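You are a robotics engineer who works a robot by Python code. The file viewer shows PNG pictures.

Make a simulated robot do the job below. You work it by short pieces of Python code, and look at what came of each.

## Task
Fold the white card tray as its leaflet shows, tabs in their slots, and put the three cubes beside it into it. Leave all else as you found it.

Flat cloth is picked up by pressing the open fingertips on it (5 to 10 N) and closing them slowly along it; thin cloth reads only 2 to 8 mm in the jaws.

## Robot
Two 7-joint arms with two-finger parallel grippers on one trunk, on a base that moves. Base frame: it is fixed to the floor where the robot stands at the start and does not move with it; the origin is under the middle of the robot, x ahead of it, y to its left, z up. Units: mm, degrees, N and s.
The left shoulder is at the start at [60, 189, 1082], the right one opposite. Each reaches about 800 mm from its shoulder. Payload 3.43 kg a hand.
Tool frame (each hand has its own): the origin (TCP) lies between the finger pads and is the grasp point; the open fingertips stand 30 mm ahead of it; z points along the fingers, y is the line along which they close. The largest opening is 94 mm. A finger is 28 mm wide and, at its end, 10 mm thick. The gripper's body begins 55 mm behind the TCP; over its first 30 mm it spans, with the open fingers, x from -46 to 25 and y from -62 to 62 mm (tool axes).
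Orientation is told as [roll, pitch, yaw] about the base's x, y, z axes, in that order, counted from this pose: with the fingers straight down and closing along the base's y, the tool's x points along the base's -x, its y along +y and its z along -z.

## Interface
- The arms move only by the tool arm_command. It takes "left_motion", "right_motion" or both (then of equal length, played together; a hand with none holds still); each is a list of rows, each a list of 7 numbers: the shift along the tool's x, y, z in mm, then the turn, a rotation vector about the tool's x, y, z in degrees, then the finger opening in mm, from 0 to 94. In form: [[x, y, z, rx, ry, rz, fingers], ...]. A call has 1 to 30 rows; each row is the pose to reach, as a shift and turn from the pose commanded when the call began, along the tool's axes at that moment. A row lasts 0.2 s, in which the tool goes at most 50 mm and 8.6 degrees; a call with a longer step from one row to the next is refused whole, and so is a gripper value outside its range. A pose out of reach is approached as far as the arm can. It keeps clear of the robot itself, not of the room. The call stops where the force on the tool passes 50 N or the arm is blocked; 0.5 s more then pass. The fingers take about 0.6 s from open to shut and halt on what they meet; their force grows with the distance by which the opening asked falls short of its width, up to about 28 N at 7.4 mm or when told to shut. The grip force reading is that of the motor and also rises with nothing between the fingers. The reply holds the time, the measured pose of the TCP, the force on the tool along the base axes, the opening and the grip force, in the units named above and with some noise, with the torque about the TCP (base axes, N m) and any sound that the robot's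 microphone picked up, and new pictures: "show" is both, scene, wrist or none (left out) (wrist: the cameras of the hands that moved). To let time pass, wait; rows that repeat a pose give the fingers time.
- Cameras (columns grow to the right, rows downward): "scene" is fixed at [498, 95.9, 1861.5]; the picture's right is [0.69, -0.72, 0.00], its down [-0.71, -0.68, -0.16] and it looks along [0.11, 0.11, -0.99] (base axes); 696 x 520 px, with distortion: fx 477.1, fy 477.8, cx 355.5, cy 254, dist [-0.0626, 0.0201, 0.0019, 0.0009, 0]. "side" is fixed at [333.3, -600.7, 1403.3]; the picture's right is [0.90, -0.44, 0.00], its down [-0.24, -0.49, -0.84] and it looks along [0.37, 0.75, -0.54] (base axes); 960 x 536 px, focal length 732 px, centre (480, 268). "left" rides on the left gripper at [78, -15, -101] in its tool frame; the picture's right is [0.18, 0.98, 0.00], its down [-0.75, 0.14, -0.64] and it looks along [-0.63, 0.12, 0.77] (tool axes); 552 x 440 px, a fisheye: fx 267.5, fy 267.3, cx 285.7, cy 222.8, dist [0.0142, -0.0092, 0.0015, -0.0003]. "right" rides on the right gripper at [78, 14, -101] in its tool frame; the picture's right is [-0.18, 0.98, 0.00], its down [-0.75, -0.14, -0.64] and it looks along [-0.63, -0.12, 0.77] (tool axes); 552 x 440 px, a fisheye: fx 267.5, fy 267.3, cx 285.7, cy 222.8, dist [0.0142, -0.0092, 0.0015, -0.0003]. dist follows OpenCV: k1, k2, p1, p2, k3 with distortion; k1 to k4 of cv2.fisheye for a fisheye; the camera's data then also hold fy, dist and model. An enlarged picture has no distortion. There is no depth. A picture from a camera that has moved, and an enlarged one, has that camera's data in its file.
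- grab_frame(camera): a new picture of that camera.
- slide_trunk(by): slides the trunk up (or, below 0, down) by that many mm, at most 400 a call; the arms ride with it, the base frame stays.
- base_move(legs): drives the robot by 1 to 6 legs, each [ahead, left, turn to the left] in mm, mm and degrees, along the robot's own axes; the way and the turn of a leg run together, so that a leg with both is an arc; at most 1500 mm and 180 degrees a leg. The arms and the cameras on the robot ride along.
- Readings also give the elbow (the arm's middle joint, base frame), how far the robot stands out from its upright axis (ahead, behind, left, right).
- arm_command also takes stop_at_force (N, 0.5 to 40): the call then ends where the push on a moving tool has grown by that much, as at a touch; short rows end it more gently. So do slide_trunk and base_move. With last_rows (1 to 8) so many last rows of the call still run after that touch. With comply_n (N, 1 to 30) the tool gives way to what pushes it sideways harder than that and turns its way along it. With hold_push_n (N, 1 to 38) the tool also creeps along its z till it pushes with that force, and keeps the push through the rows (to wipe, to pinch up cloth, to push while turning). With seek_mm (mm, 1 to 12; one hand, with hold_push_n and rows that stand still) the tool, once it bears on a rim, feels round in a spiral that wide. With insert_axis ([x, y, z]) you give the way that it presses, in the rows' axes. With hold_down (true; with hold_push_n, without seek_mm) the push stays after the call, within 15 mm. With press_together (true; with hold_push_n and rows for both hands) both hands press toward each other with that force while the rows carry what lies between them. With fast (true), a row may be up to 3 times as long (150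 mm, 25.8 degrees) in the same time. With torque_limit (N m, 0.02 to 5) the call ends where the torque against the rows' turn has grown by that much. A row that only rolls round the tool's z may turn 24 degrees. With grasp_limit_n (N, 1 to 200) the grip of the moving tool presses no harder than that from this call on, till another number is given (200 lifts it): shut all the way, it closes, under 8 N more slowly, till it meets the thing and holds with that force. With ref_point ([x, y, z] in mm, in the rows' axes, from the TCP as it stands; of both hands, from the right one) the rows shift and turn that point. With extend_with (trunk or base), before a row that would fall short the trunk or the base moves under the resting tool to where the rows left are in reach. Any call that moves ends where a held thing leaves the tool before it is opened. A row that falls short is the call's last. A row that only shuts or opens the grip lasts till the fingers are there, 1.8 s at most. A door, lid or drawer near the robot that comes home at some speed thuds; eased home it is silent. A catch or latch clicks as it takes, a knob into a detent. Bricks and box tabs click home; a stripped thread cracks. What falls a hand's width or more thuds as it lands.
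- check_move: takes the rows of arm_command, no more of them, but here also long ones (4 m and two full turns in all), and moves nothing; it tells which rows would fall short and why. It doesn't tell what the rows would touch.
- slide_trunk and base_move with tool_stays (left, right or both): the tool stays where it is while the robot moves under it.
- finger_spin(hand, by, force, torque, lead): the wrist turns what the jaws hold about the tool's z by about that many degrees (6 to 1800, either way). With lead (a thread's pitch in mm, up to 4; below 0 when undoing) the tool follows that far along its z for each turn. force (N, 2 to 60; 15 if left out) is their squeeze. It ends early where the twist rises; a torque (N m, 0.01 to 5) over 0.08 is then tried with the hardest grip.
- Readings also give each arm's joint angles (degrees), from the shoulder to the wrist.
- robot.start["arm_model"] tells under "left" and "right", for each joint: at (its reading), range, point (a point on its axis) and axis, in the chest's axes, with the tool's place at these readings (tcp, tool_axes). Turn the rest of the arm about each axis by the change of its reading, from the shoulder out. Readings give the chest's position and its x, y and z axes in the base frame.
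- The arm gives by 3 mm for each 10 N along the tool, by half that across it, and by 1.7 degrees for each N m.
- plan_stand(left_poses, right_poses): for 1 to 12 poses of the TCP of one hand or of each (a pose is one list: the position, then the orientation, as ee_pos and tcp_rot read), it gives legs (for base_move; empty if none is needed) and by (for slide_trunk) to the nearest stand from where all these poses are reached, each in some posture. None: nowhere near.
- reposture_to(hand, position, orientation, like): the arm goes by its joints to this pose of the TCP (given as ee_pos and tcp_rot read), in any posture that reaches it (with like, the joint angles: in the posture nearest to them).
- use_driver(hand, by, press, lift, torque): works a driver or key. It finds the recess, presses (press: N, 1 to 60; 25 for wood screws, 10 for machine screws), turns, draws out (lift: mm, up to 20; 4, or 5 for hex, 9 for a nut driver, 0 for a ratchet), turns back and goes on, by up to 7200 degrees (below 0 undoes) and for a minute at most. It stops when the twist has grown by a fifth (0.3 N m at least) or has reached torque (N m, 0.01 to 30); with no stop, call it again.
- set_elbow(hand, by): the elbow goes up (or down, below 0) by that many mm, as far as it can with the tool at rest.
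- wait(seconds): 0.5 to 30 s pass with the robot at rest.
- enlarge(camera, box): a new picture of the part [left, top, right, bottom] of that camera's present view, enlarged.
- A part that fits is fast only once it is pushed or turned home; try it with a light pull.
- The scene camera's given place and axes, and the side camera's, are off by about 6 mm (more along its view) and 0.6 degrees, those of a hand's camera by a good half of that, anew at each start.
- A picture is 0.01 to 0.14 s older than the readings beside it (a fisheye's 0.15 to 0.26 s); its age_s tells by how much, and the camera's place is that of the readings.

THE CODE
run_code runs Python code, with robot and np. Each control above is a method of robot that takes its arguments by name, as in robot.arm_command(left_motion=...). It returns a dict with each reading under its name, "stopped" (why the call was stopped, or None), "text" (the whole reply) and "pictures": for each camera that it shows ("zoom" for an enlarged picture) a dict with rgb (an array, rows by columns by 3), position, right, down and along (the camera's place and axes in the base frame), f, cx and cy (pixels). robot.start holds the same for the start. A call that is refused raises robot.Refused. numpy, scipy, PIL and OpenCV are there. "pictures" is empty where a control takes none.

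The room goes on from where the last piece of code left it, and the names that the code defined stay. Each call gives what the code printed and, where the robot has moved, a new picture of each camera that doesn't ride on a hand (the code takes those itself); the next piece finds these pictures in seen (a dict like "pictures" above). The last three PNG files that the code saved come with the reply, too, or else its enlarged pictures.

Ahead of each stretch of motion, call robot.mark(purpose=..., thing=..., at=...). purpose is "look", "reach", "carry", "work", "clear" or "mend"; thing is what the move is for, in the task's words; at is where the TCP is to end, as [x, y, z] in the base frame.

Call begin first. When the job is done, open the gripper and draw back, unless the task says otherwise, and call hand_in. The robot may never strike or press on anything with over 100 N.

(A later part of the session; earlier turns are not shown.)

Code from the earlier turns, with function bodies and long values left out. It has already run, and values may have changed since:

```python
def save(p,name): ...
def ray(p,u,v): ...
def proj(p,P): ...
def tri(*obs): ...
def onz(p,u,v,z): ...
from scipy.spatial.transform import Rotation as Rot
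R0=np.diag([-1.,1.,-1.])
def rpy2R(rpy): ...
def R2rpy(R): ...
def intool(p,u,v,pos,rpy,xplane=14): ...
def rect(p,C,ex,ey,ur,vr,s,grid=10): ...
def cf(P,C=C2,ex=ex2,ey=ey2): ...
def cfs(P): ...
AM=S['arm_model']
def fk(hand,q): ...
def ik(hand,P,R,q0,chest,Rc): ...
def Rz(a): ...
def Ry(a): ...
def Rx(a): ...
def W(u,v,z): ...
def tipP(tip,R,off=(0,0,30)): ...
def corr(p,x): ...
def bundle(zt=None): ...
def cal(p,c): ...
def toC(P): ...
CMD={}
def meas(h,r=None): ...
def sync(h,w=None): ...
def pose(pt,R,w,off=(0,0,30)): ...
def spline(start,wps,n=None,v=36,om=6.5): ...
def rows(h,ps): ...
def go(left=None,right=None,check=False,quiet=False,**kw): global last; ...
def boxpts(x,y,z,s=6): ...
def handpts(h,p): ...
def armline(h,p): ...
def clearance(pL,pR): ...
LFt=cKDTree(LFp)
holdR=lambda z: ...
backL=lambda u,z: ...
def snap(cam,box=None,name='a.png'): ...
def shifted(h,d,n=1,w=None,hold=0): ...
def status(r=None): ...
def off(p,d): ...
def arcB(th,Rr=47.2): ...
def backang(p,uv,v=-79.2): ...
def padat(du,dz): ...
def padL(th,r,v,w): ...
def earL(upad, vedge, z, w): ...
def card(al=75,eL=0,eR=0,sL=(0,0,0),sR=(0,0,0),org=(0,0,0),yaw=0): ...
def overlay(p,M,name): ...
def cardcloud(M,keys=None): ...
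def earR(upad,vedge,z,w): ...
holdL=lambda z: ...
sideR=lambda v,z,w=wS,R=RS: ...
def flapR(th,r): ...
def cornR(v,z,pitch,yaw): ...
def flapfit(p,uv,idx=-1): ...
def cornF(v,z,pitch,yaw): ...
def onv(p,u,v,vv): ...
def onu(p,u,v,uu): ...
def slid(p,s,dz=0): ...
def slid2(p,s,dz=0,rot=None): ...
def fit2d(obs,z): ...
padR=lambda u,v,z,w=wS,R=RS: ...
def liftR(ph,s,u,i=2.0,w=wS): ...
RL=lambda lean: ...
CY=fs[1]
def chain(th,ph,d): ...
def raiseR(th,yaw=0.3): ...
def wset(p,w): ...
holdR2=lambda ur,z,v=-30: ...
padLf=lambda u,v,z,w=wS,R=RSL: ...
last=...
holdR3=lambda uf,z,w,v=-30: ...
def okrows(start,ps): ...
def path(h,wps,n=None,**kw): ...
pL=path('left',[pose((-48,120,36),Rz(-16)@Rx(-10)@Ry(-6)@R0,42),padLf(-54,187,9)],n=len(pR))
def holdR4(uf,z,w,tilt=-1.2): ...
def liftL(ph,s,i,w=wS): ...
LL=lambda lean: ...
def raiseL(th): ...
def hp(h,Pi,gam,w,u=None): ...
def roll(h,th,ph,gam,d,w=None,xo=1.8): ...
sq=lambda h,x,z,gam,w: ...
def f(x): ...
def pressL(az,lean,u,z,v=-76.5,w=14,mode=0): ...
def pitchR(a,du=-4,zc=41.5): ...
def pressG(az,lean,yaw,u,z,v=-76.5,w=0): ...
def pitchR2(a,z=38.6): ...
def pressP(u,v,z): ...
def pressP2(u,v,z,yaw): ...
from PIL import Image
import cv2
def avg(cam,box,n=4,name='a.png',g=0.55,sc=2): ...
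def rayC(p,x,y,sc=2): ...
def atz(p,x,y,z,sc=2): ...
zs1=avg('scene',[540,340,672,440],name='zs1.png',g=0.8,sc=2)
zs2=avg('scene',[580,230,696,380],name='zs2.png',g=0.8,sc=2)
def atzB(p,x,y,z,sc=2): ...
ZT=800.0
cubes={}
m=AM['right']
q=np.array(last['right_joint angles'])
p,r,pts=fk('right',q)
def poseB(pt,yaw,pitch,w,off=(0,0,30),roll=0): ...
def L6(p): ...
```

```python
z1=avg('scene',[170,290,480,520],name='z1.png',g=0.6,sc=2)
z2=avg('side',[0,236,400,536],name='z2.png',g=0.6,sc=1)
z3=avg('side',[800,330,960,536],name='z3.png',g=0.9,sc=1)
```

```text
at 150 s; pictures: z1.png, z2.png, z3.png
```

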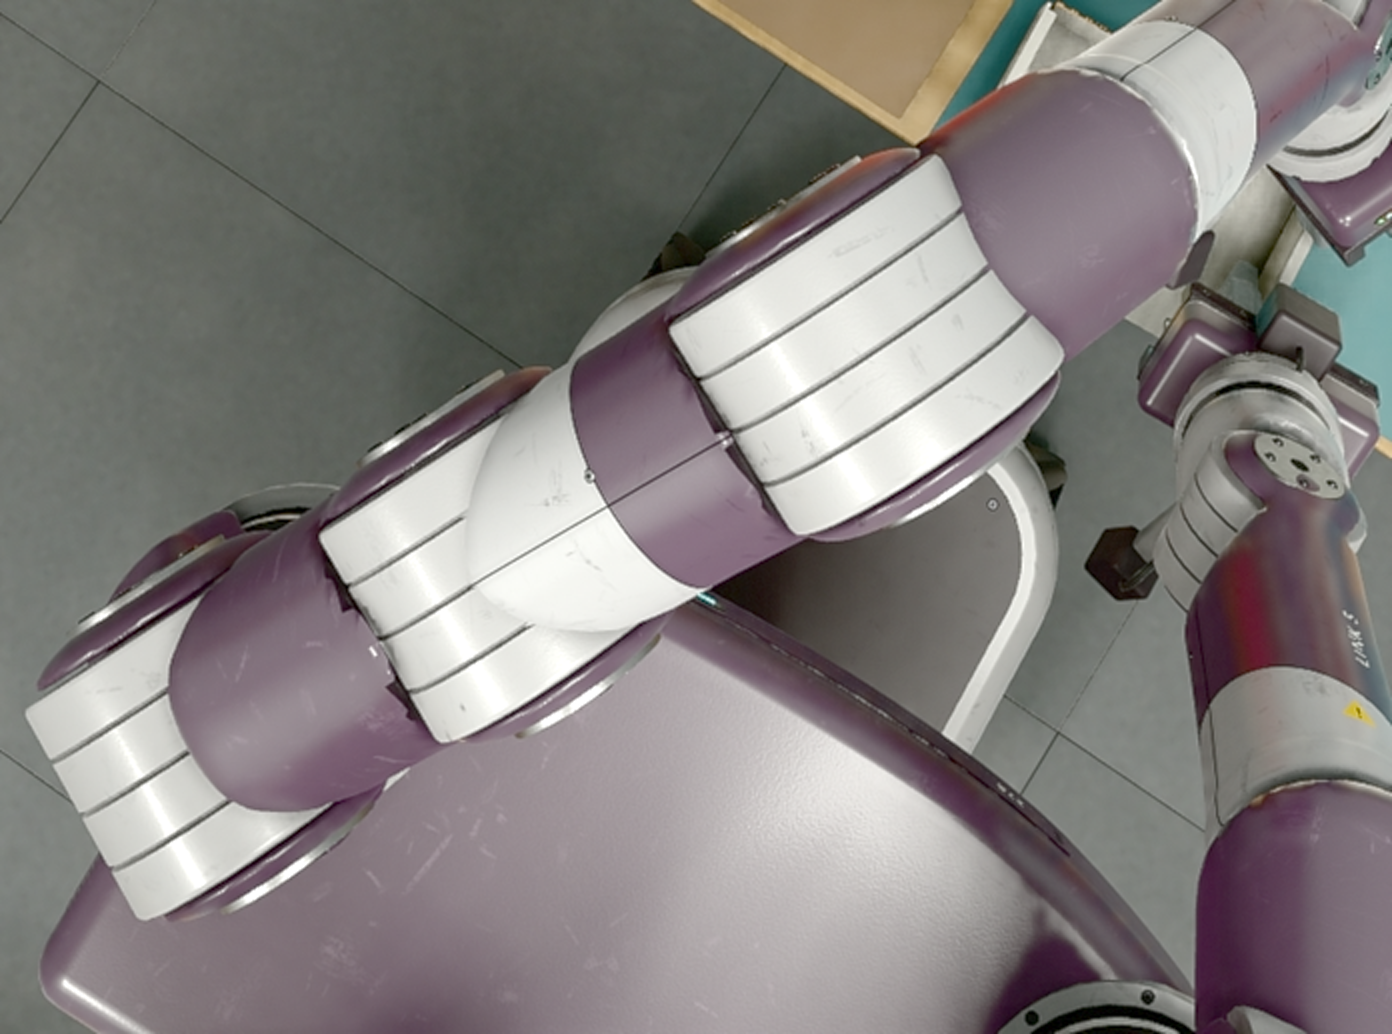

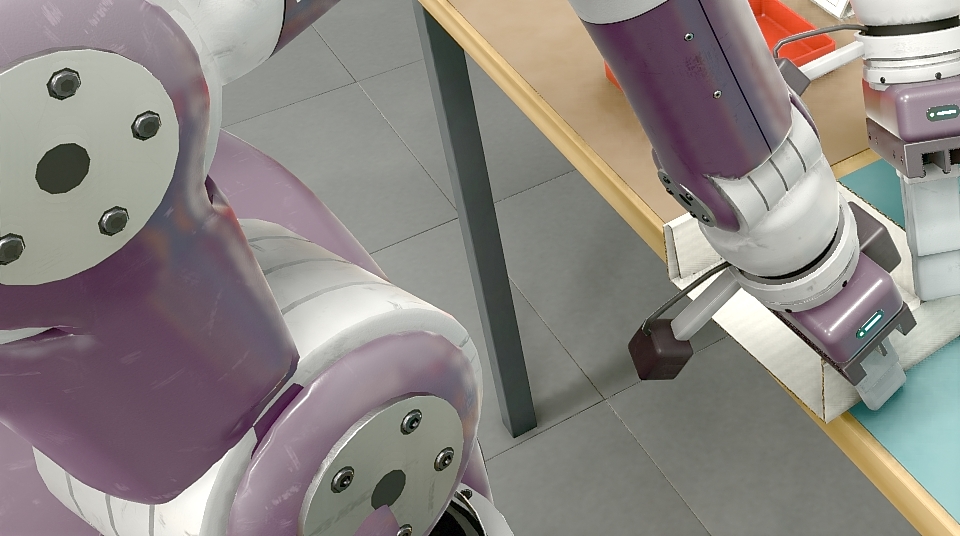

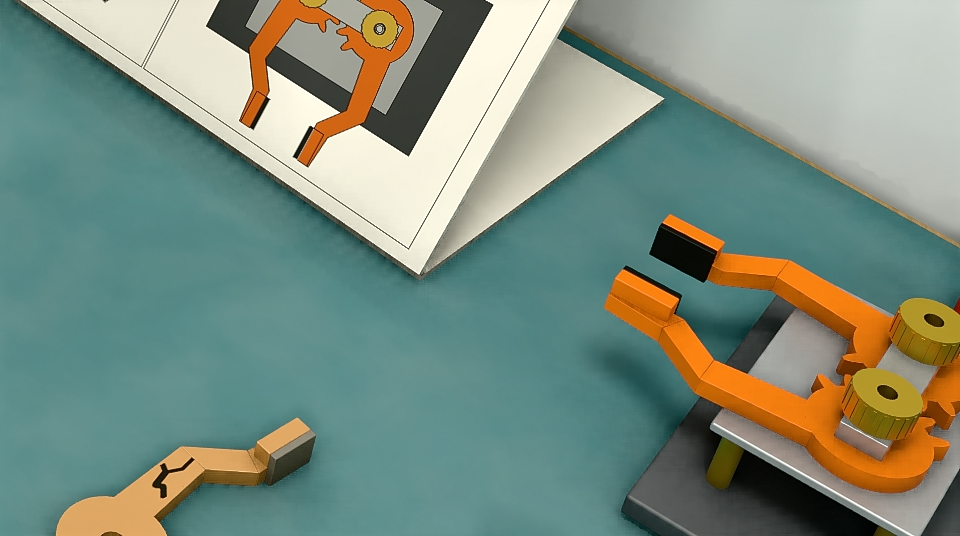

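```python
B0=np.array([190.9,-83.5,0]);
def body(P): return Rz(-14)@(P-B0)
for q_ in [(706,590),(900,705),(1050,812),(1150,920),(1190,975)]:
    print(q_,[body(atzB(z1,*q_,z)).round() for z in (850,900,950,980)])
for q_ in [(680,235),(1062,470),(1055,570),(985,745)]:
    print('base',q_,[body(atzB(z1,*q_,z)).round() for z in (50,150,250)])
def tri2(obs):
    A=np.zeros((3,3));b=np.zeros(3);rs=[]
    for p,x,y,sc in obs:
        o,d=ray(p,(x+.5)/sc-.5,(y+.5)/sc-.5);d=d/np.linalg.norm(d);M=np.eye(3)-np.outer(d,d);A+=M;b+=M@o;rs.append((o,M))
    X=np.linalg.solve(A,b);return X,[round(float(np.linalg.norm(M@(X-o))),1) for o,M in rs]
print('knob1',tri2([(zs2,997,596,2),(z3,934,320,1)]),'knob2',tri2([(zs2,941,740,2),(z3,887,392,1)]))
sc_=cal(seen['scene'],'scene');sd_=cal(seen['side'],'side')
print('leaf top right',tri2([(sc_,675,222,1),(sd_,893,186,1)]),'leaf foot',atzB(z3,665,99,800,1))
print('leg foot',atzB(sc_,503,434,0,1),atzB(sc_,510,425,0,1),'table corner',atzB(sc_,615,479,800,1),'table edge',atzB(sc_,374,321,800,1))
print('left leg',atzB(z2,514,437,0,1),atzB(z2,537,427,0,1))
```

```text
(706, 590) [array([139.,  53., 850.]), array([149.,  55., 900.]), array([159.,  57., 950.]), array([165.,  59., 980.])]
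(900, 705) [array([140., -50., 850.]), array([150., -43., 900.]), array([159., -35., 950.]), array([165., -31., 980.])]
(1050, 812) [array([ 133., -132.,  850.]), array([ 143., -121.,  900.]), array([ 154., -109.,  950.]), array([ 160., -102.,  980.])]
(1150, 920) [array([ 115., -194.,  850.]), array([ 126., -179.,  900.]), array([ 138., -165.,  950.]), array([ 144., -156.,  980.])]
(1190, 975) [array([ 104., -220.,  850.]), array([ 116., -205.,  900.]), array([ 127., -189.,  950.]), array([ 134., -179.,  980.])]
base (680, 235) [array([218., 182.,  50.]), array([225., 178., 150.]), array([232., 173., 250.])]
base (1062, 470) [array([ 211., -192.,   50.]), array([ 218., -176.,  150.]), array([ 225., -160.,  250.])]
base (1055, 570) [array([ 137., -226.,   50.]), array([ 149., -208.,  150.]), array([ 160., -190.,  250.])]
base (985, 745) [array([ -12., -243.,   50.]), array([   8., -224.,  150.]), array([  27., -205.,  250.])]
knob1 (array([ 956.34, -359.35,  872.67]), [1.0, 1.0]) knob2 (array([ 910.47, -374.01,  872.42]), [0.9, 0.9])
leaf top right (array([1009.05, -184.48, 1067.7 ]), [1.4, 1.4]) leaf foot [1056.91 -176.82  800.  ]
leg foot [ 589.84 -584.98    0.  ] [ 632.66 -582.52    0.  ] table corner [ 646.15 -532.48  800.  ] table edge [533.03  73.04 800.  ]
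left leg [452.91 690.82   0.  ] [485.5  694.09   0.  ]
at 150 s; pictures: none, as the robot has not moved
```

```python
def bodyW(x,y,z,B=B0,hd=14): return B+Rz(hd)@np.array([x,y,z],float)
B1=bodyW(135,-150,0);print('stand',B1)
ch1=B1+np.array([0,0,1078.]);q=np.array(last['right_joint angles'])
for nm,p in [('green',poseB((768.5,-354.8,807),35.6,0,50)),('blue',poseB((720.8,-431.5,807),1.6,0,50)),('tray',poseB((690,25,808),14,0,50)),('red',poseB((1059,-341,809),15,14,50)),('red up',poseB((1040,-346,915),15,14,50))]:
    print(nm,*[np.round(x,1) for x in ik('right',p[0],p[1],np.array([0,30,20,90,0,30,0.]),ch1,Rz(14))])
park=(bodyW(270,340,965),Rz(14+25)@R0,80)
L0=CMD['left']
pL=path('left',[off(L0,(0,0,24)),(L0[0]+Rz(CY)@[-4,50,80],Rz(CY-18)@Rx(-19)@R0,30),(bodyW(375,190,965),Rz(14+5)@Rx(-5)@R0,80),park],v=38)
for p in pL: print(np.round(toC(p[0]+p[1]@[0,0,30])),clearance(p,CMD['right'])[:2],'leaf',round(LFt.query(handpts('left',p))[0].min()))
go(left=pL,check=True)
```

```text
stand [ 358.18 -196.38    0.  ]
green [ 12.   20.9  32.3 111.8  -0.1  15.  -33.5] 0.0 0.0
blue [ 28.2  16.2  35.2 119.2  -0.2   9.5 -15.6] 0.0 0.0
tray [-45.6  42.7  19.2  81.6   0.1  36.6  45.5] 0.0 0.0
red [ 13.   63.8   7.4  54.7   5.1  40.7 -17.4] 0.0 0.0
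red up [ 13.5  48.8   7.5  62.6   4.7  47.8 -17.2] 0.0 0.0
Traceback (most recent call last):
  File "code106", line 8, in <module>
    pL=path('left',[off(L0,(0,0,24)),(L0[0]+Rz(CY)@[-4,50,80],Rz(CY-18)@Rx(-19)@R0,30),(bodyW(375,190,965),Rz(14+5)@Rx(-5)@R0,80),park],v=38)
  File "code61", line 4, in path
    ps=spline(CMD[h],wps,n=n,**kw)
  File "code14", line 19, in spline
    d=[max(np.linalg.norm(b[0]-a[0])/v,ang(a[1],b[1])/om,abs(b[2]-a[2])/30,0.3) for a,b in zip(ps,ps[1:])]
                                       ~~~^^^^^^^^^^^
TypeError: 'list' object is not callable
at 150 s; pictures: none, as the robot has not moved
```

```python
def ang(A,B): return float(np.degrees(np.linalg.norm(Rot.from_matrix(A.T@B).as_rotvec())))
pL=path('left',[off(L0,(0,0,24)),(L0[0]+Rz(CY)@[-4,50,80],Rz(CY-18)@Rx(-19)@R0,30),(bodyW(375,190,965),Rz(14+5)@Rx(-5)@R0,80),park],v=38)
for p in pL: print(np.round(toC(p[0]+p[1]@[0,0,30])),round(p[2]),clearance(p,CMD['right'])[:2],'leaf',round(LFt.query(handpts('left',p))[0].min()))
go(left=pL,check=True)
```

```text
[ 29. -81.  64.] 0 ('hands 25 arms(axis) 201 Lhand-Rarm 85 Rhand-Larm 157', array([-27.,  57., -14.,  97.,  37.,  47., -26.])) leaf 182
[ 29. -66.  98.] 10 ('hands 21 arms(axis) 212 Lhand-Rarm 79 Rhand-Larm 169', array([-27.,  52., -16., 100.,  33.,  48., -20.])) leaf 203
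[ 28. -33. 121.] 28 ('hands 23 arms(axis) 224 Lhand-Rarm 91 Rhand-Larm 181', array([-25.,  45., -16., 106.,  28.,  46., -13.])) leaf 215
[ 25.  -2. 125.] 39 ('hands 32 arms(axis) 234 Lhand-Rarm 108 Rhand-Larm 190', array([-23.,  42., -16., 110.,  25.,  44., -10.])) leaf 221
[ 21.  33. 128.] 49 ('hands 49 arms(axis) 247 Lhand-Rarm 130 Rhand-Larm 203', array([-20.,  38., -15., 115.,  22.,  42.,  -8.])) leaf 229
[ 16.  71. 130.] 58 ('hands 71 arms(axis) 264 Lhand-Rarm 151 Rhand-Larm 220', array([-16.,  35., -15., 119.,  19.,  41.,  -7.])) leaf 238
[  9. 110. 132.] 67 ('hands 100 arms(axis) 285 Lhand-Rarm 176 Rhand-Larm 240', array([-12.,  32., -14., 123.,  16.,  39.,  -6.])) leaf 249
[ -0. 149. 133.] 74 ('hands 132 arms(axis) 307 Lhand-Rarm 204 Rhand-Larm 263', array([ -7.,  29., -14., 127.,  13.,  38.,  -6.])) leaf 262
[-11. 187. 134.] 78 ('hands 165 arms(axis) 330 Lhand-Rarm 231 Rhand-Larm 286', array([ -2.,  27., -13., 130.,  11.,  37.,  -6.])) leaf 275
[-23. 222. 134.] 80 ('hands 196 arms(axis) 342 Lhand-Rarm 258 Rhand-Larm 308', array([  3.,  25., -13., 133.,   9.,  35.,  -6.])) leaf 285
[-38. 254. 134.] 80 ('hands 226 arms(axis) 350 Lhand-Rarm 284 Rhand-Larm 329', array([  8.,  23., -13., 135.,   7.,  34.,  -6.])) leaf 297
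[-56. 286. 134.] 80 ('hands 257 arms(axis) 356 Lhand-Rarm 311 Rhand-Larm 333', array([ 14.,  21., -12., 138.,   5.,  33.,  -6.])) leaf 316
[-78. 316. 134.] 80 ('hands 288 arms(axis) 362 Lhand-Rarm 338 Rhand-Larm 334', array([ 20.,  19., -12., 141.,   3.,  32.,  -7.])) leaf 340
[-101.  346.  134.] 80 ('hands 318 arms(axis) 366 Lhand-Rarm 364 Rhand-Larm 334', array([ 27.,  18., -12., 143.,   1.,  31.,  -8.])) leaf 368
[-120.  368.  134.] 80 ('hands 336 arms(axis) 369 Lhand-Rarm 382 Rhand-Larm 334', array([ 33.,  17., -11., 144.,   0.,  31., -10.])) leaf 392
[-129.  378.  134.] 80 ('hands 345 arms(axis) 370 Lhand-Rarm 391 Rhand-Larm 334', array([ 36.,  17., -11., 144.,  -0.,  31., -10.])) leaf 403
16 rows: every row is in reach
at 150 s; pictures: scene, side
```

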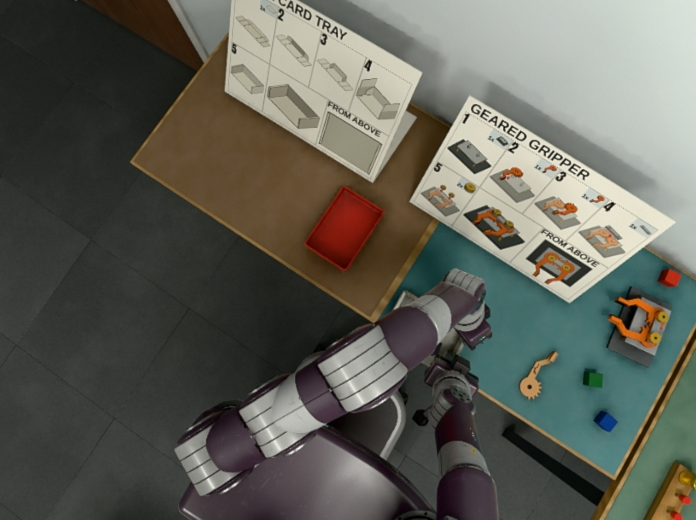

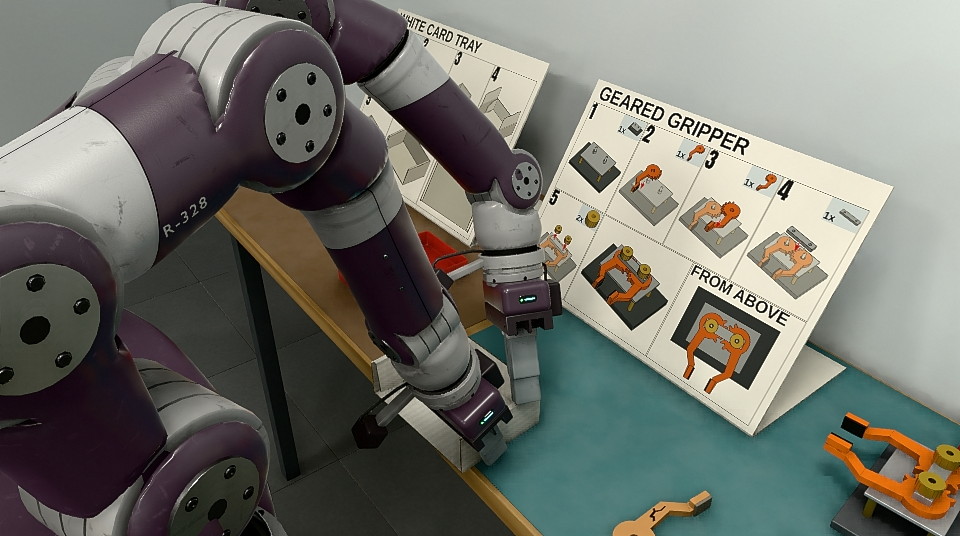

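```python
park=(bodyW(295,355,965),Rz(14+25)@R0,80)
pL=path('left',[off(L0,(1,-1,22)),(L0[0]+Rz(CY)@[8,55,70],Rz(CY-18)@Rx(-19)@R0,20),(bodyW(390,200,960),Rz(14+5)@Rx(-5)@R0,80),park],v=38)
print([clearance(p,CMD['right'])[0][:9] for p in pL[:6]])
robot.mark(purpose='clear',thing='white card tray',at=park[0].tolist())
go(left=pL)
pr=avg('right',[245,120,345,225],name='r.png')
zt=avg('scene',[380,280,520,400],name='zt.png',g=1,sc=2)
```

```text
['hands 24 ', 'hands 27 ', 'hands 32 ', 'hands 50 ', 'hands 68 ', 'hands 89 ']
left tip [-105.95  390.74  138.19] rpy [ 0.7  -0.2  24.88] F [0.15, -0.24, -0.1] T [0.0, -0.02, -0.02] w 80.0 0.0 meas-cmd [-1.42 -2.14  4.4 ]
right tip [-17.53 -74.99   7.67] rpy [  0.2  -22.    -0.02] F [0.49, -0.53, 1.9] T [0.02, -0.05, 0.02] w 13.5 0.0 meas-cmd [-0.36  0.4   0.2 ]
stopped: None ['time_s: 154.0']
at 154 s; pictures: scene, side, r.png, zt.png
```

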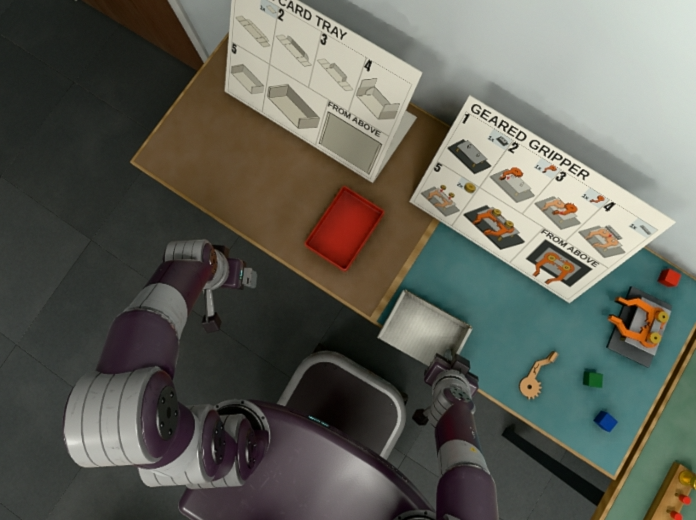

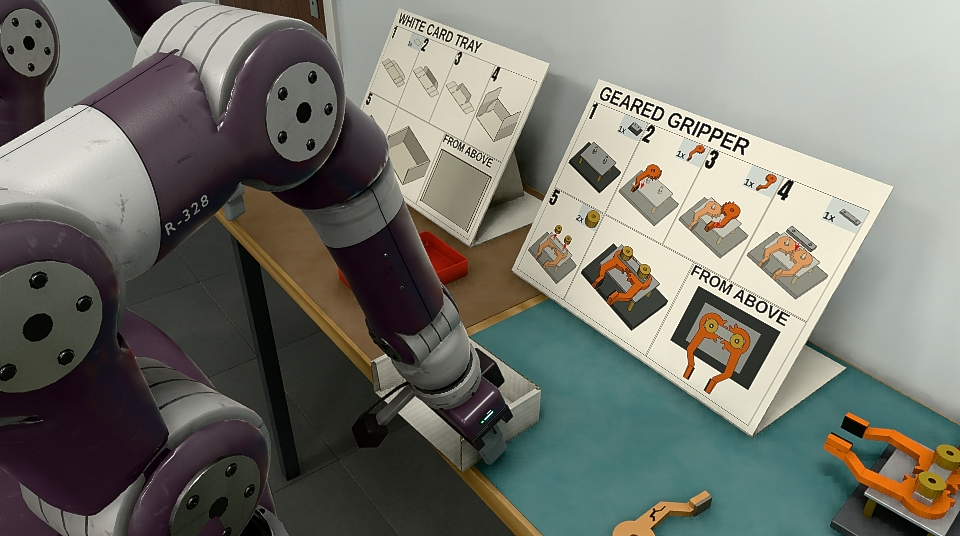

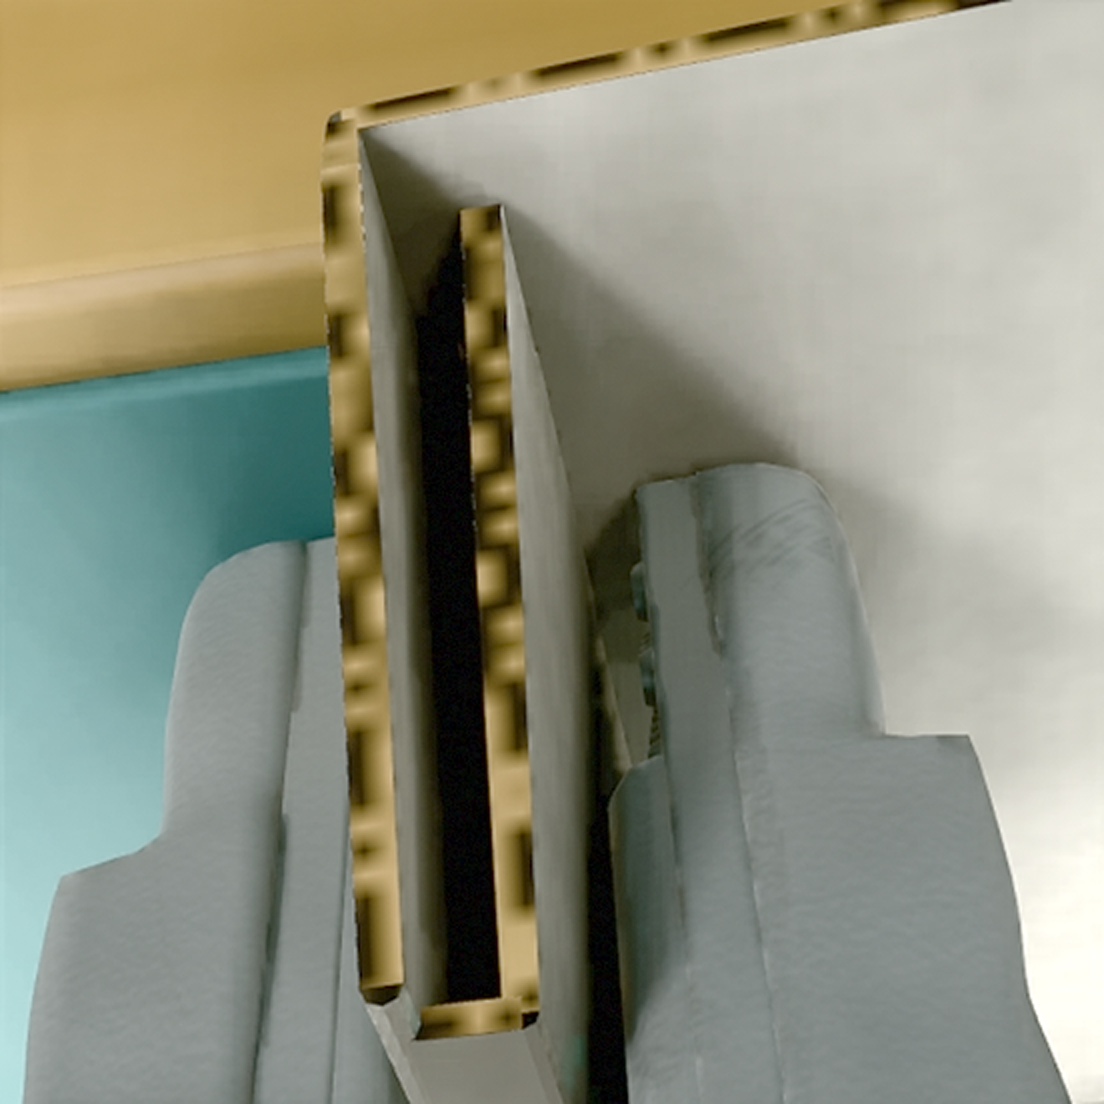

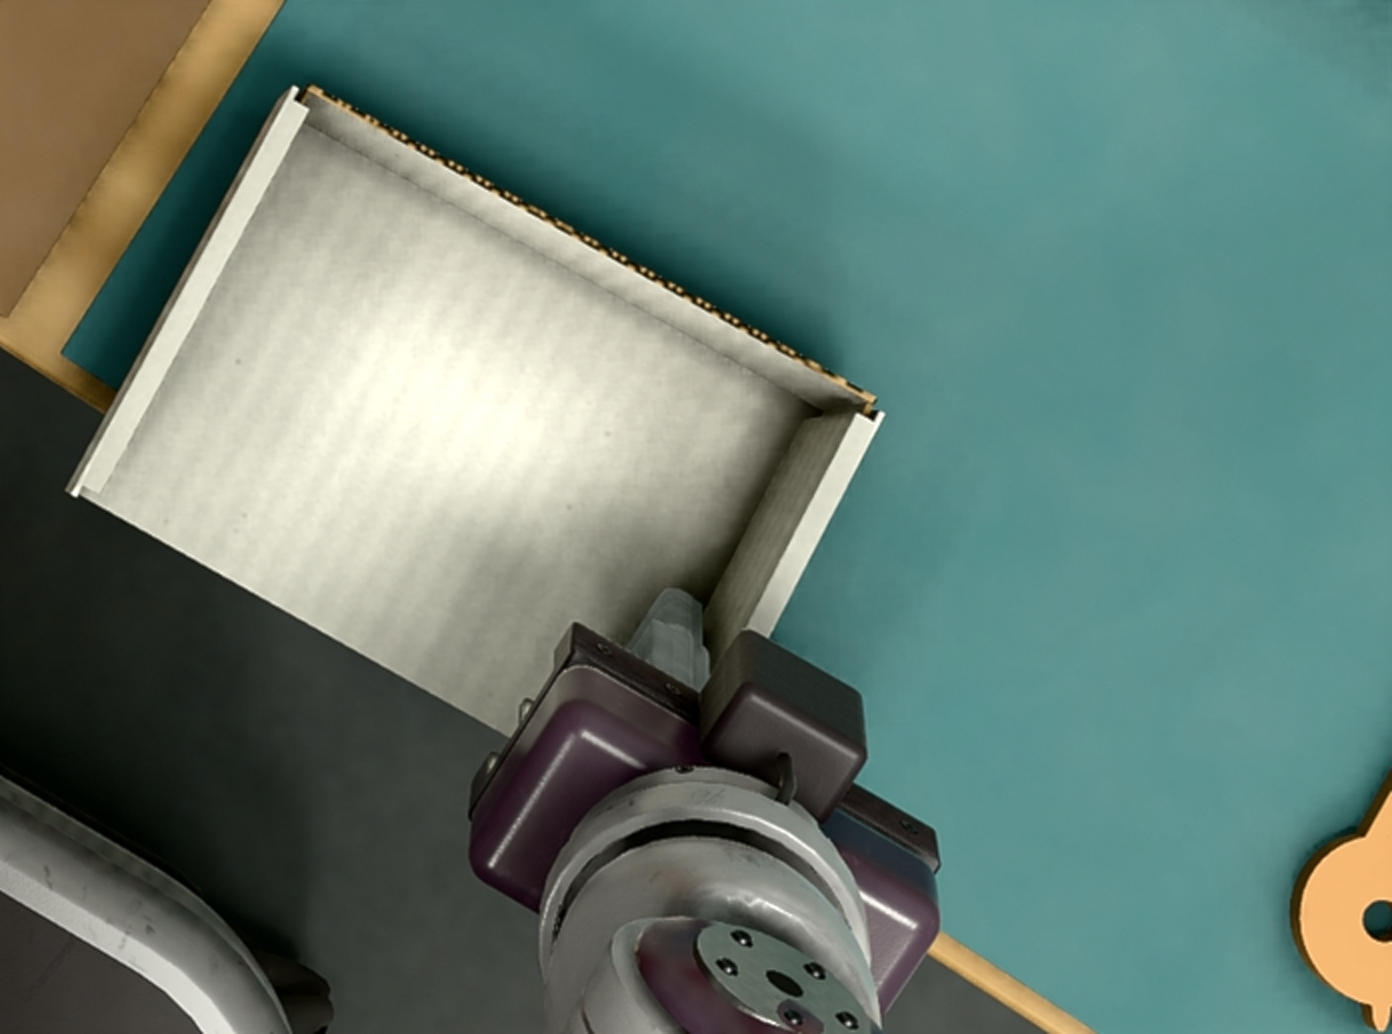

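```python
R1=wset(off(CMD['right'],(0,-1.0,0)),0)
R2=off(R1,(86,-11,0.5))
robot.mark(purpose='carry',thing='white card tray',at=R2[0].tolist())
pR=[R1]*5+spline(R1,[R2],n=8)
go(right=pR,grasp_limit_n=4)
pr=avg('right',[245,120,345,225],name='r.png')
zt=avg('scene',[390,245,530,365],name='zt.png',g=1,sc=2)
```

```text
left tip [-105.03  391.72  138.89] rpy [ 0.7  -0.1  24.88] F [0.12, 0.9, 0.4] T [0.0, 0.01, -0.01] w 80.0 0.2 meas-cmd [-0.45 -1.15  5.1 ]
right tip [ 67.89 -88.39   7.49] rpy [  0.4  -22.1   -0.12] F [0.12, 0.07, -0.3] T [0.01, -0.01, -0.02] w 11.1 2.1 meas-cmd [-0.99 -1.08 -0.5 ]
stopped: None ['time_s: 157.5']
at 158 s; pictures: scene, side, r.png, zt.png
```

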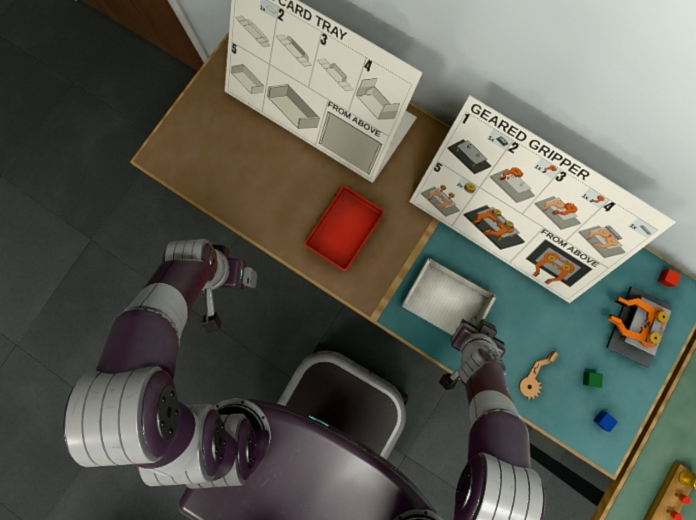

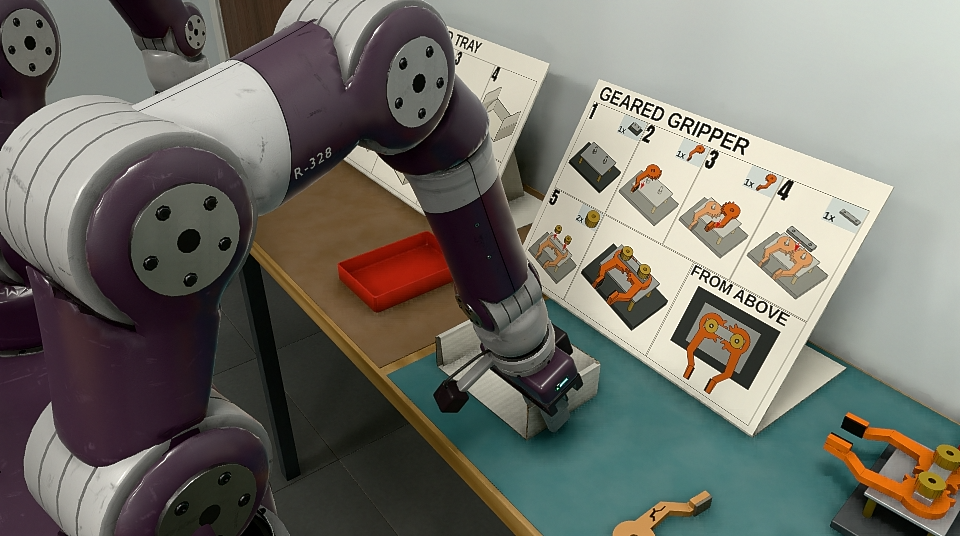

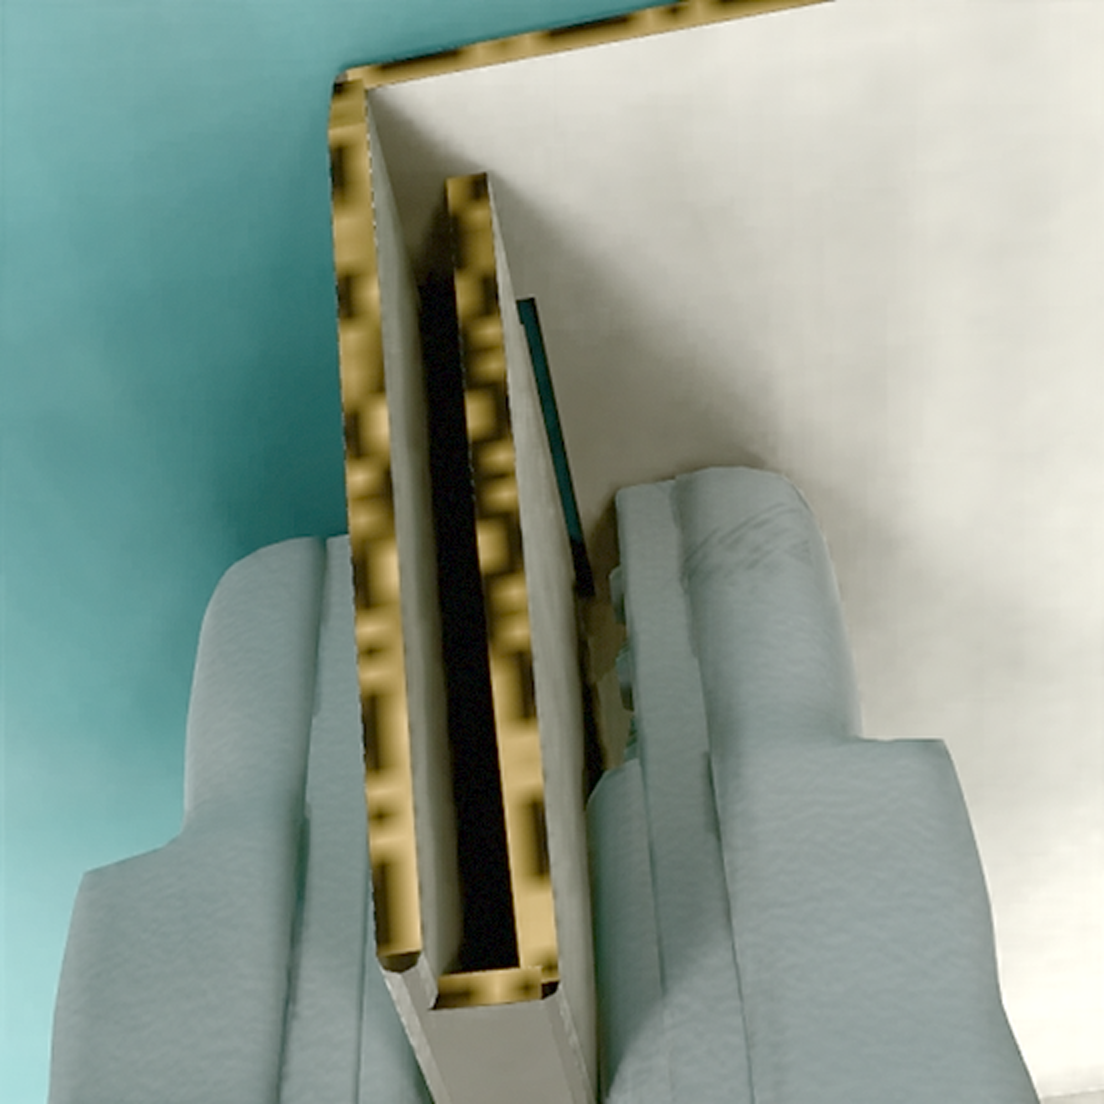

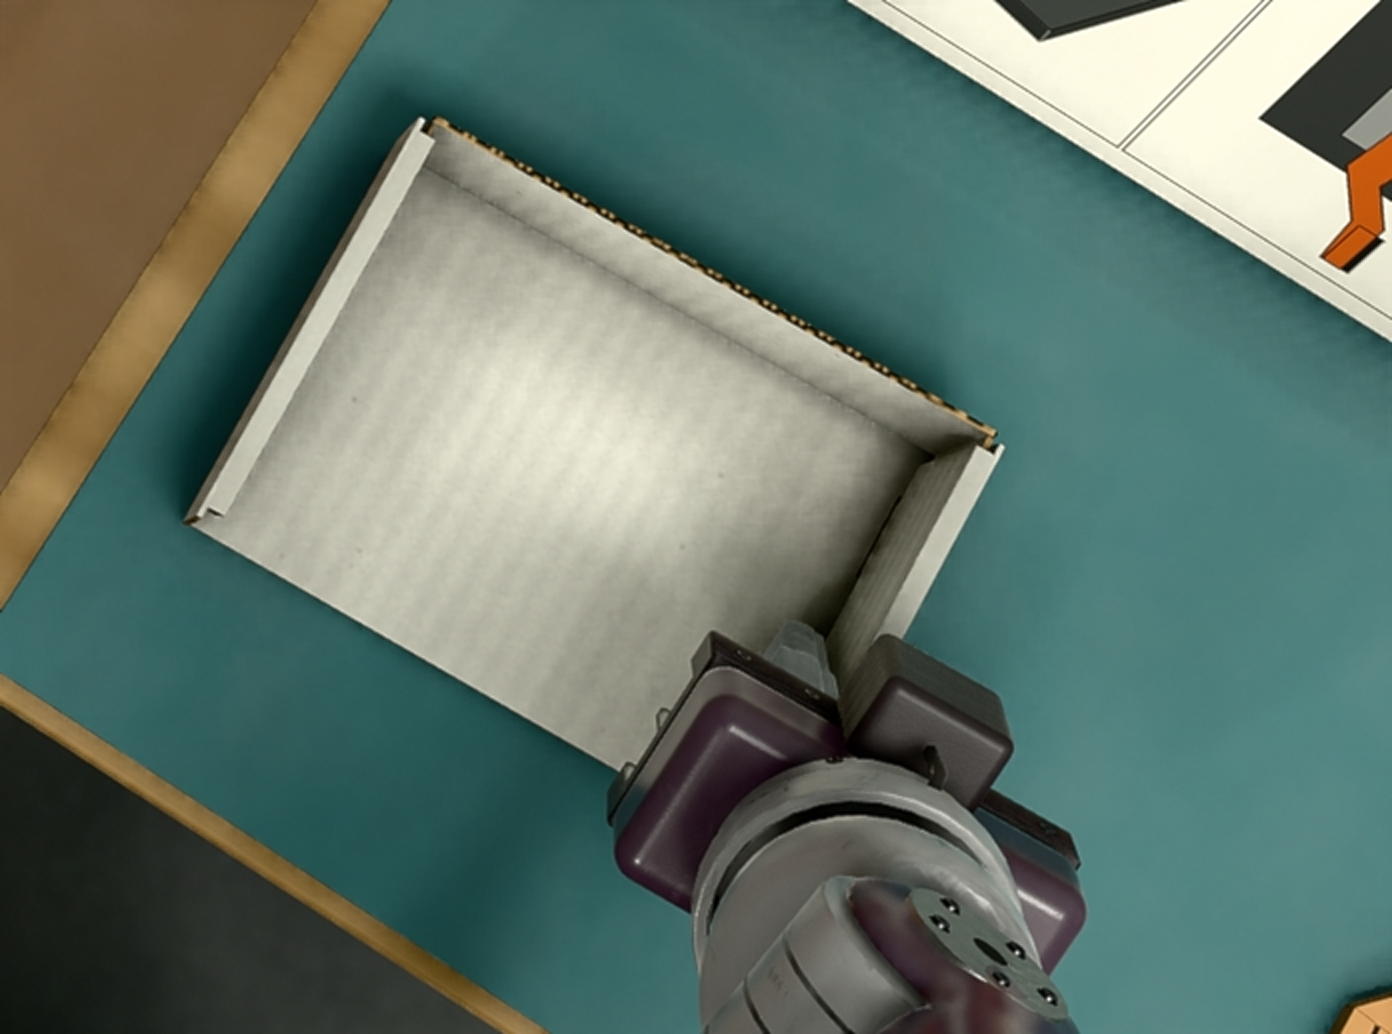

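```python
GR=np.array([768.5,-354.8,800.]);BL=np.array([720.8,-431.5,800.]);RD=np.array([1059,-341,800.])
pre=poseB(GR-(B1-B0)+[0,0,80],35.6,0,52)
Ro=wset(CMD['right'],32)
pR=[Ro,Ro]+spline(Ro,[wset(off(Ro,(-14,0,40)),36),(Ro[0]+Rz(CY)@[-28,-22,68],Rz(CY+5)@Ry(-15)@R0,46),pre],v=36)
print(okrows(CMD['right'],pR),[np.round(toC(p[0]+p[1]@[0,0,30])) for p in pR])
robot.mark(purpose='clear',thing='white card tray',at=pre[0].tolist())
go(right=pR,grasp_limit_n=200)
zt=avg('scene',[390,245,530,365],name='zt.png',g=1,sc=2)
st=avg('side',[420,300,620,450],name='st.png',g=1,sc=1)
print(last['text'])
```

```text
True [array([ 69., -87.,   8.]), array([ 69., -87.,   8.]), array([ 62., -87.,  27.]), array([ 53., -89.,  54.]), array([  40., -105.,   74.]), array([  25., -125.,   76.]), array([   7., -149.,   78.]), array([ -14., -178.,   78.]), array([ -31., -203.,   79.]), array([ -40., -215.,   79.])]
left tip [-105.1   391.25  138.89] rpy [ 0.7  -0.2  24.88] F [0.19, 0.78, 0.8] T [-0.02, -0.0, 0.01] w 80.0 0.1 meas-cmd [-0.57 -1.63  5.1 ]
right tip [ -41.74 -216.27   77.99] rpy [ 0.3  -0.5  21.68] F [0.05, -1.46, 0.0] T [-0.01, -0.02, -0.01] w 51.6 0.2 meas-cmd [-2.03 -1.02 -0.8 ]
stopped: None ['time_s: 161.0']
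time_s: 161.0
left_ee_pos: [391.1, 330.6, 970.1]
left_tcp_rot: [0.7, -0.2, 38.9]
left_wrist_force: [0.0, 0.8, 0.8]
left_torque: [-0.02, -0.01, 0.01]
left_grip_width: 80.0
left_grasp_force: 0.1
left_joint angles: [34.5, 16.9, -7.3, 136.6, -1.1, 33.5, -8.7]
left_elbow: [273.3, 190.8, 1382.2]
right_ee_pos: [599.5, -243.4, 909.2]
right_tcp_rot: [0.3, -0.5, 35.7]
right_wrist_force: [0.4, -1.4, 0.0]
right_torque: [-0.01, -0.02, -0.01]
right_grip_width: 51.6
right_grasp_force: 0.2
right_joint angles: [12.5, 5.3, 35.1, 110.5, 1.1, 28.8, -35.2]
right_elbow: [439.0, -250.0, 1334.5]
right joints allow a turn about the tool's z of: [200.0, -130.0]
trunk travel left (down, up): [-651.0, 339.0]
robot x, y, heading: [190.9, -83.4, 14.0]
stands out: [409.0, 263.0, 410.0, 308.0]
chest position: [190.3, -83.8, 1076.5]
chest axes: [[0.9703, 0.2418, -0.0009], [-0.2418, 0.9703, -0.0002], [0.0009, 0.0004, 1.0]]
at 161 s; pictures: scene, side, zt.png, st.png
```

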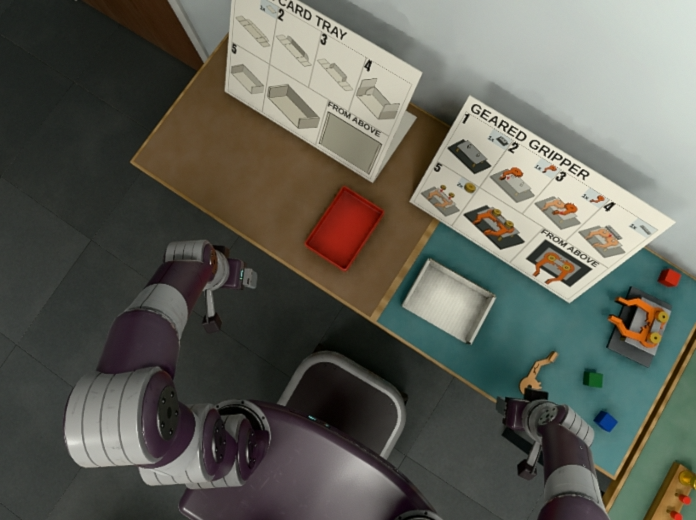

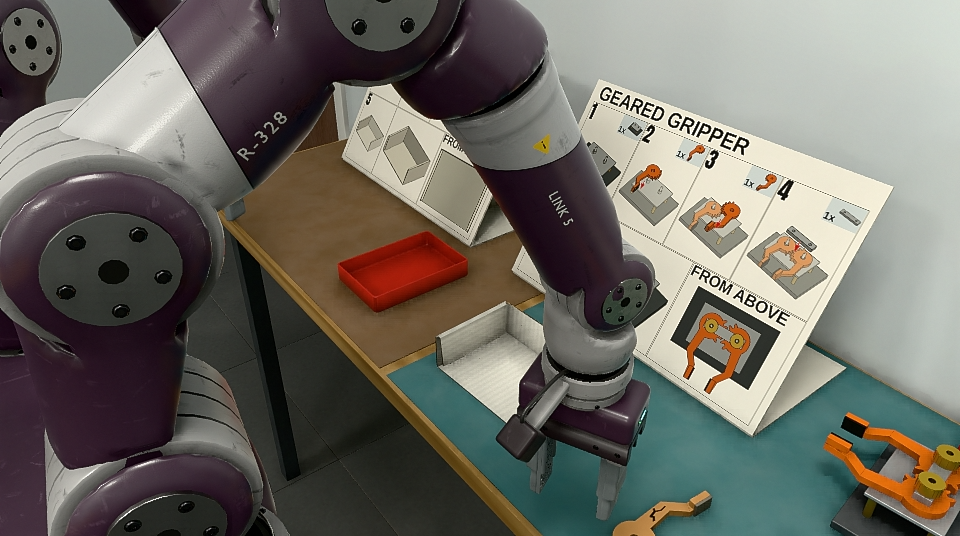

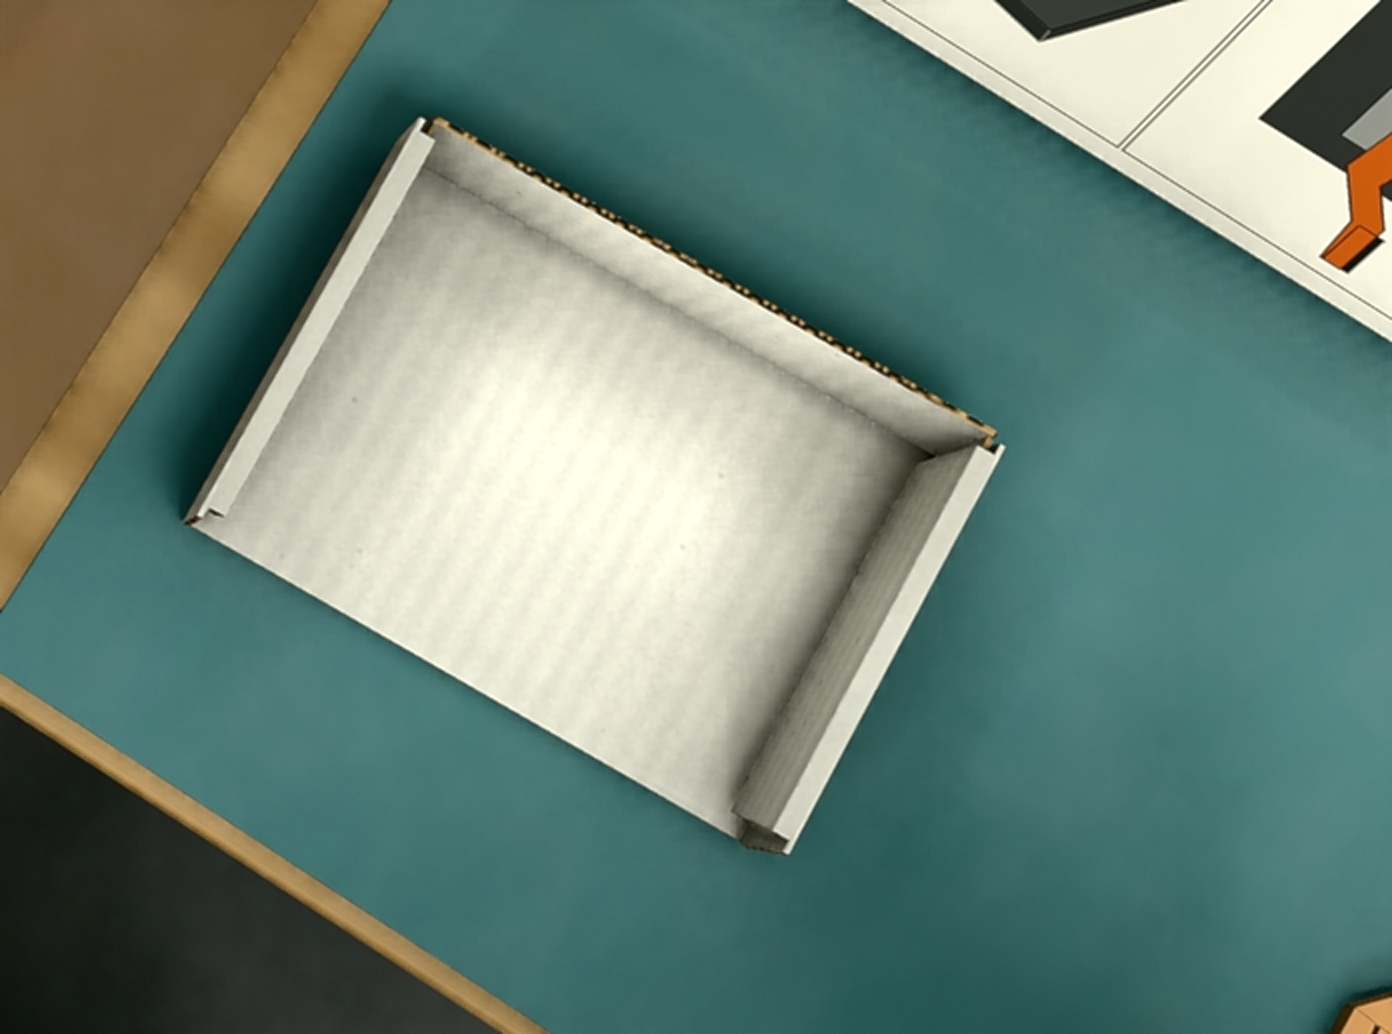

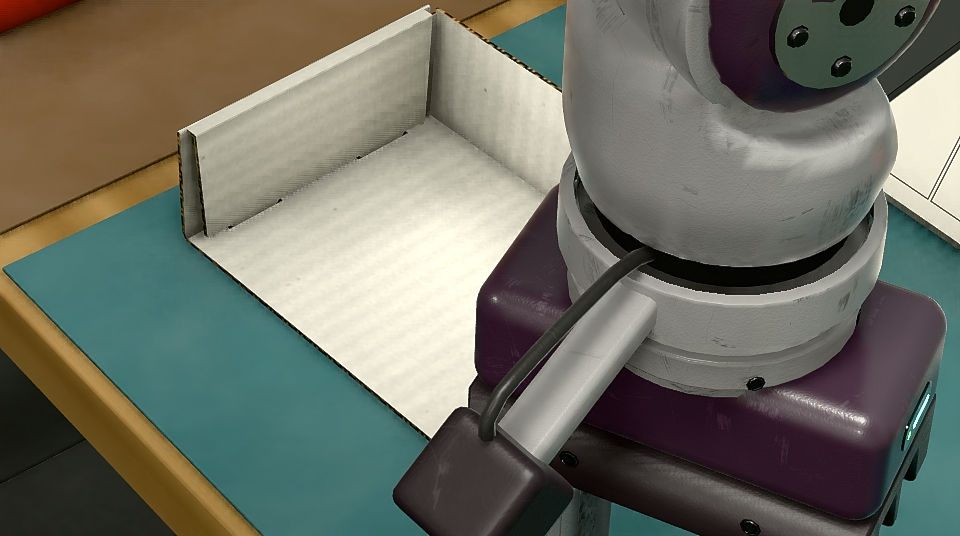

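```python
Q=[atzB(zt,192,522,801),atzB(zt,743,842,801),atzB(zt,932,457,801)]
print(Q,np.degrees(np.arctan2(*(Q[0]-Q[1])[[1,0]]))-90,np.linalg.norm(Q[0]-Q[1]))
TY=np.degrees(np.arctan2(*(Q[0]-Q[1])[[1,0]]))-90
TC=(Q[0]+Q[1])/2+Rz(TY)@[54,0,0];print('tray centre',TC,'back',Rz(-TY)@(Q[2]-TC))
p0=cal(robot.start['pictures']['scene'],'scene')
im=((p0['rgb']/255.)**0.55*255).astype(np.uint8);im=cv2.copyMakeBorder(im,0,120,0,0,cv2.BORDER_CONSTANT)
im2=((seen['scene']['rgb']/255.)**0.55*255).astype(np.uint8);im2=cv2.copyMakeBorder(im2,0,120,0,0,cv2.BORDER_CONSTANT)
pts=np.array([np.ravel(proj(p0,bodyW(x,y,50,B1)))[:2] for x,y in [(230,250),(230,-250),(-263,-250),(-263,250)]]).round().astype(np.int32)
for i in (im,im2): cv2.polylines(i,[pts],True,(255,255,0),1)
Image.fromarray(np.hstack([im,im2])).save('fl.png')
p=robot.grab_frame(camera='right')['pictures']['right'];Image.fromarray(((p['rgb']/255.)**0.55*255).astype(np.uint8)).resize((1104,880)).save('r.png')
```

```text
[array([599.49,  51.4 , 801.  ]), array([ 637.3 , -105.24,  801.  ]), array([744.07, -75.19, 801.  ])] 13.571042374747378 161.13265965167562
tray centre [670.89 -14.25 801.  ] back [ 56.84 -76.41   0.  ]
at 161 s; pictures: fl.png, r.png
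```

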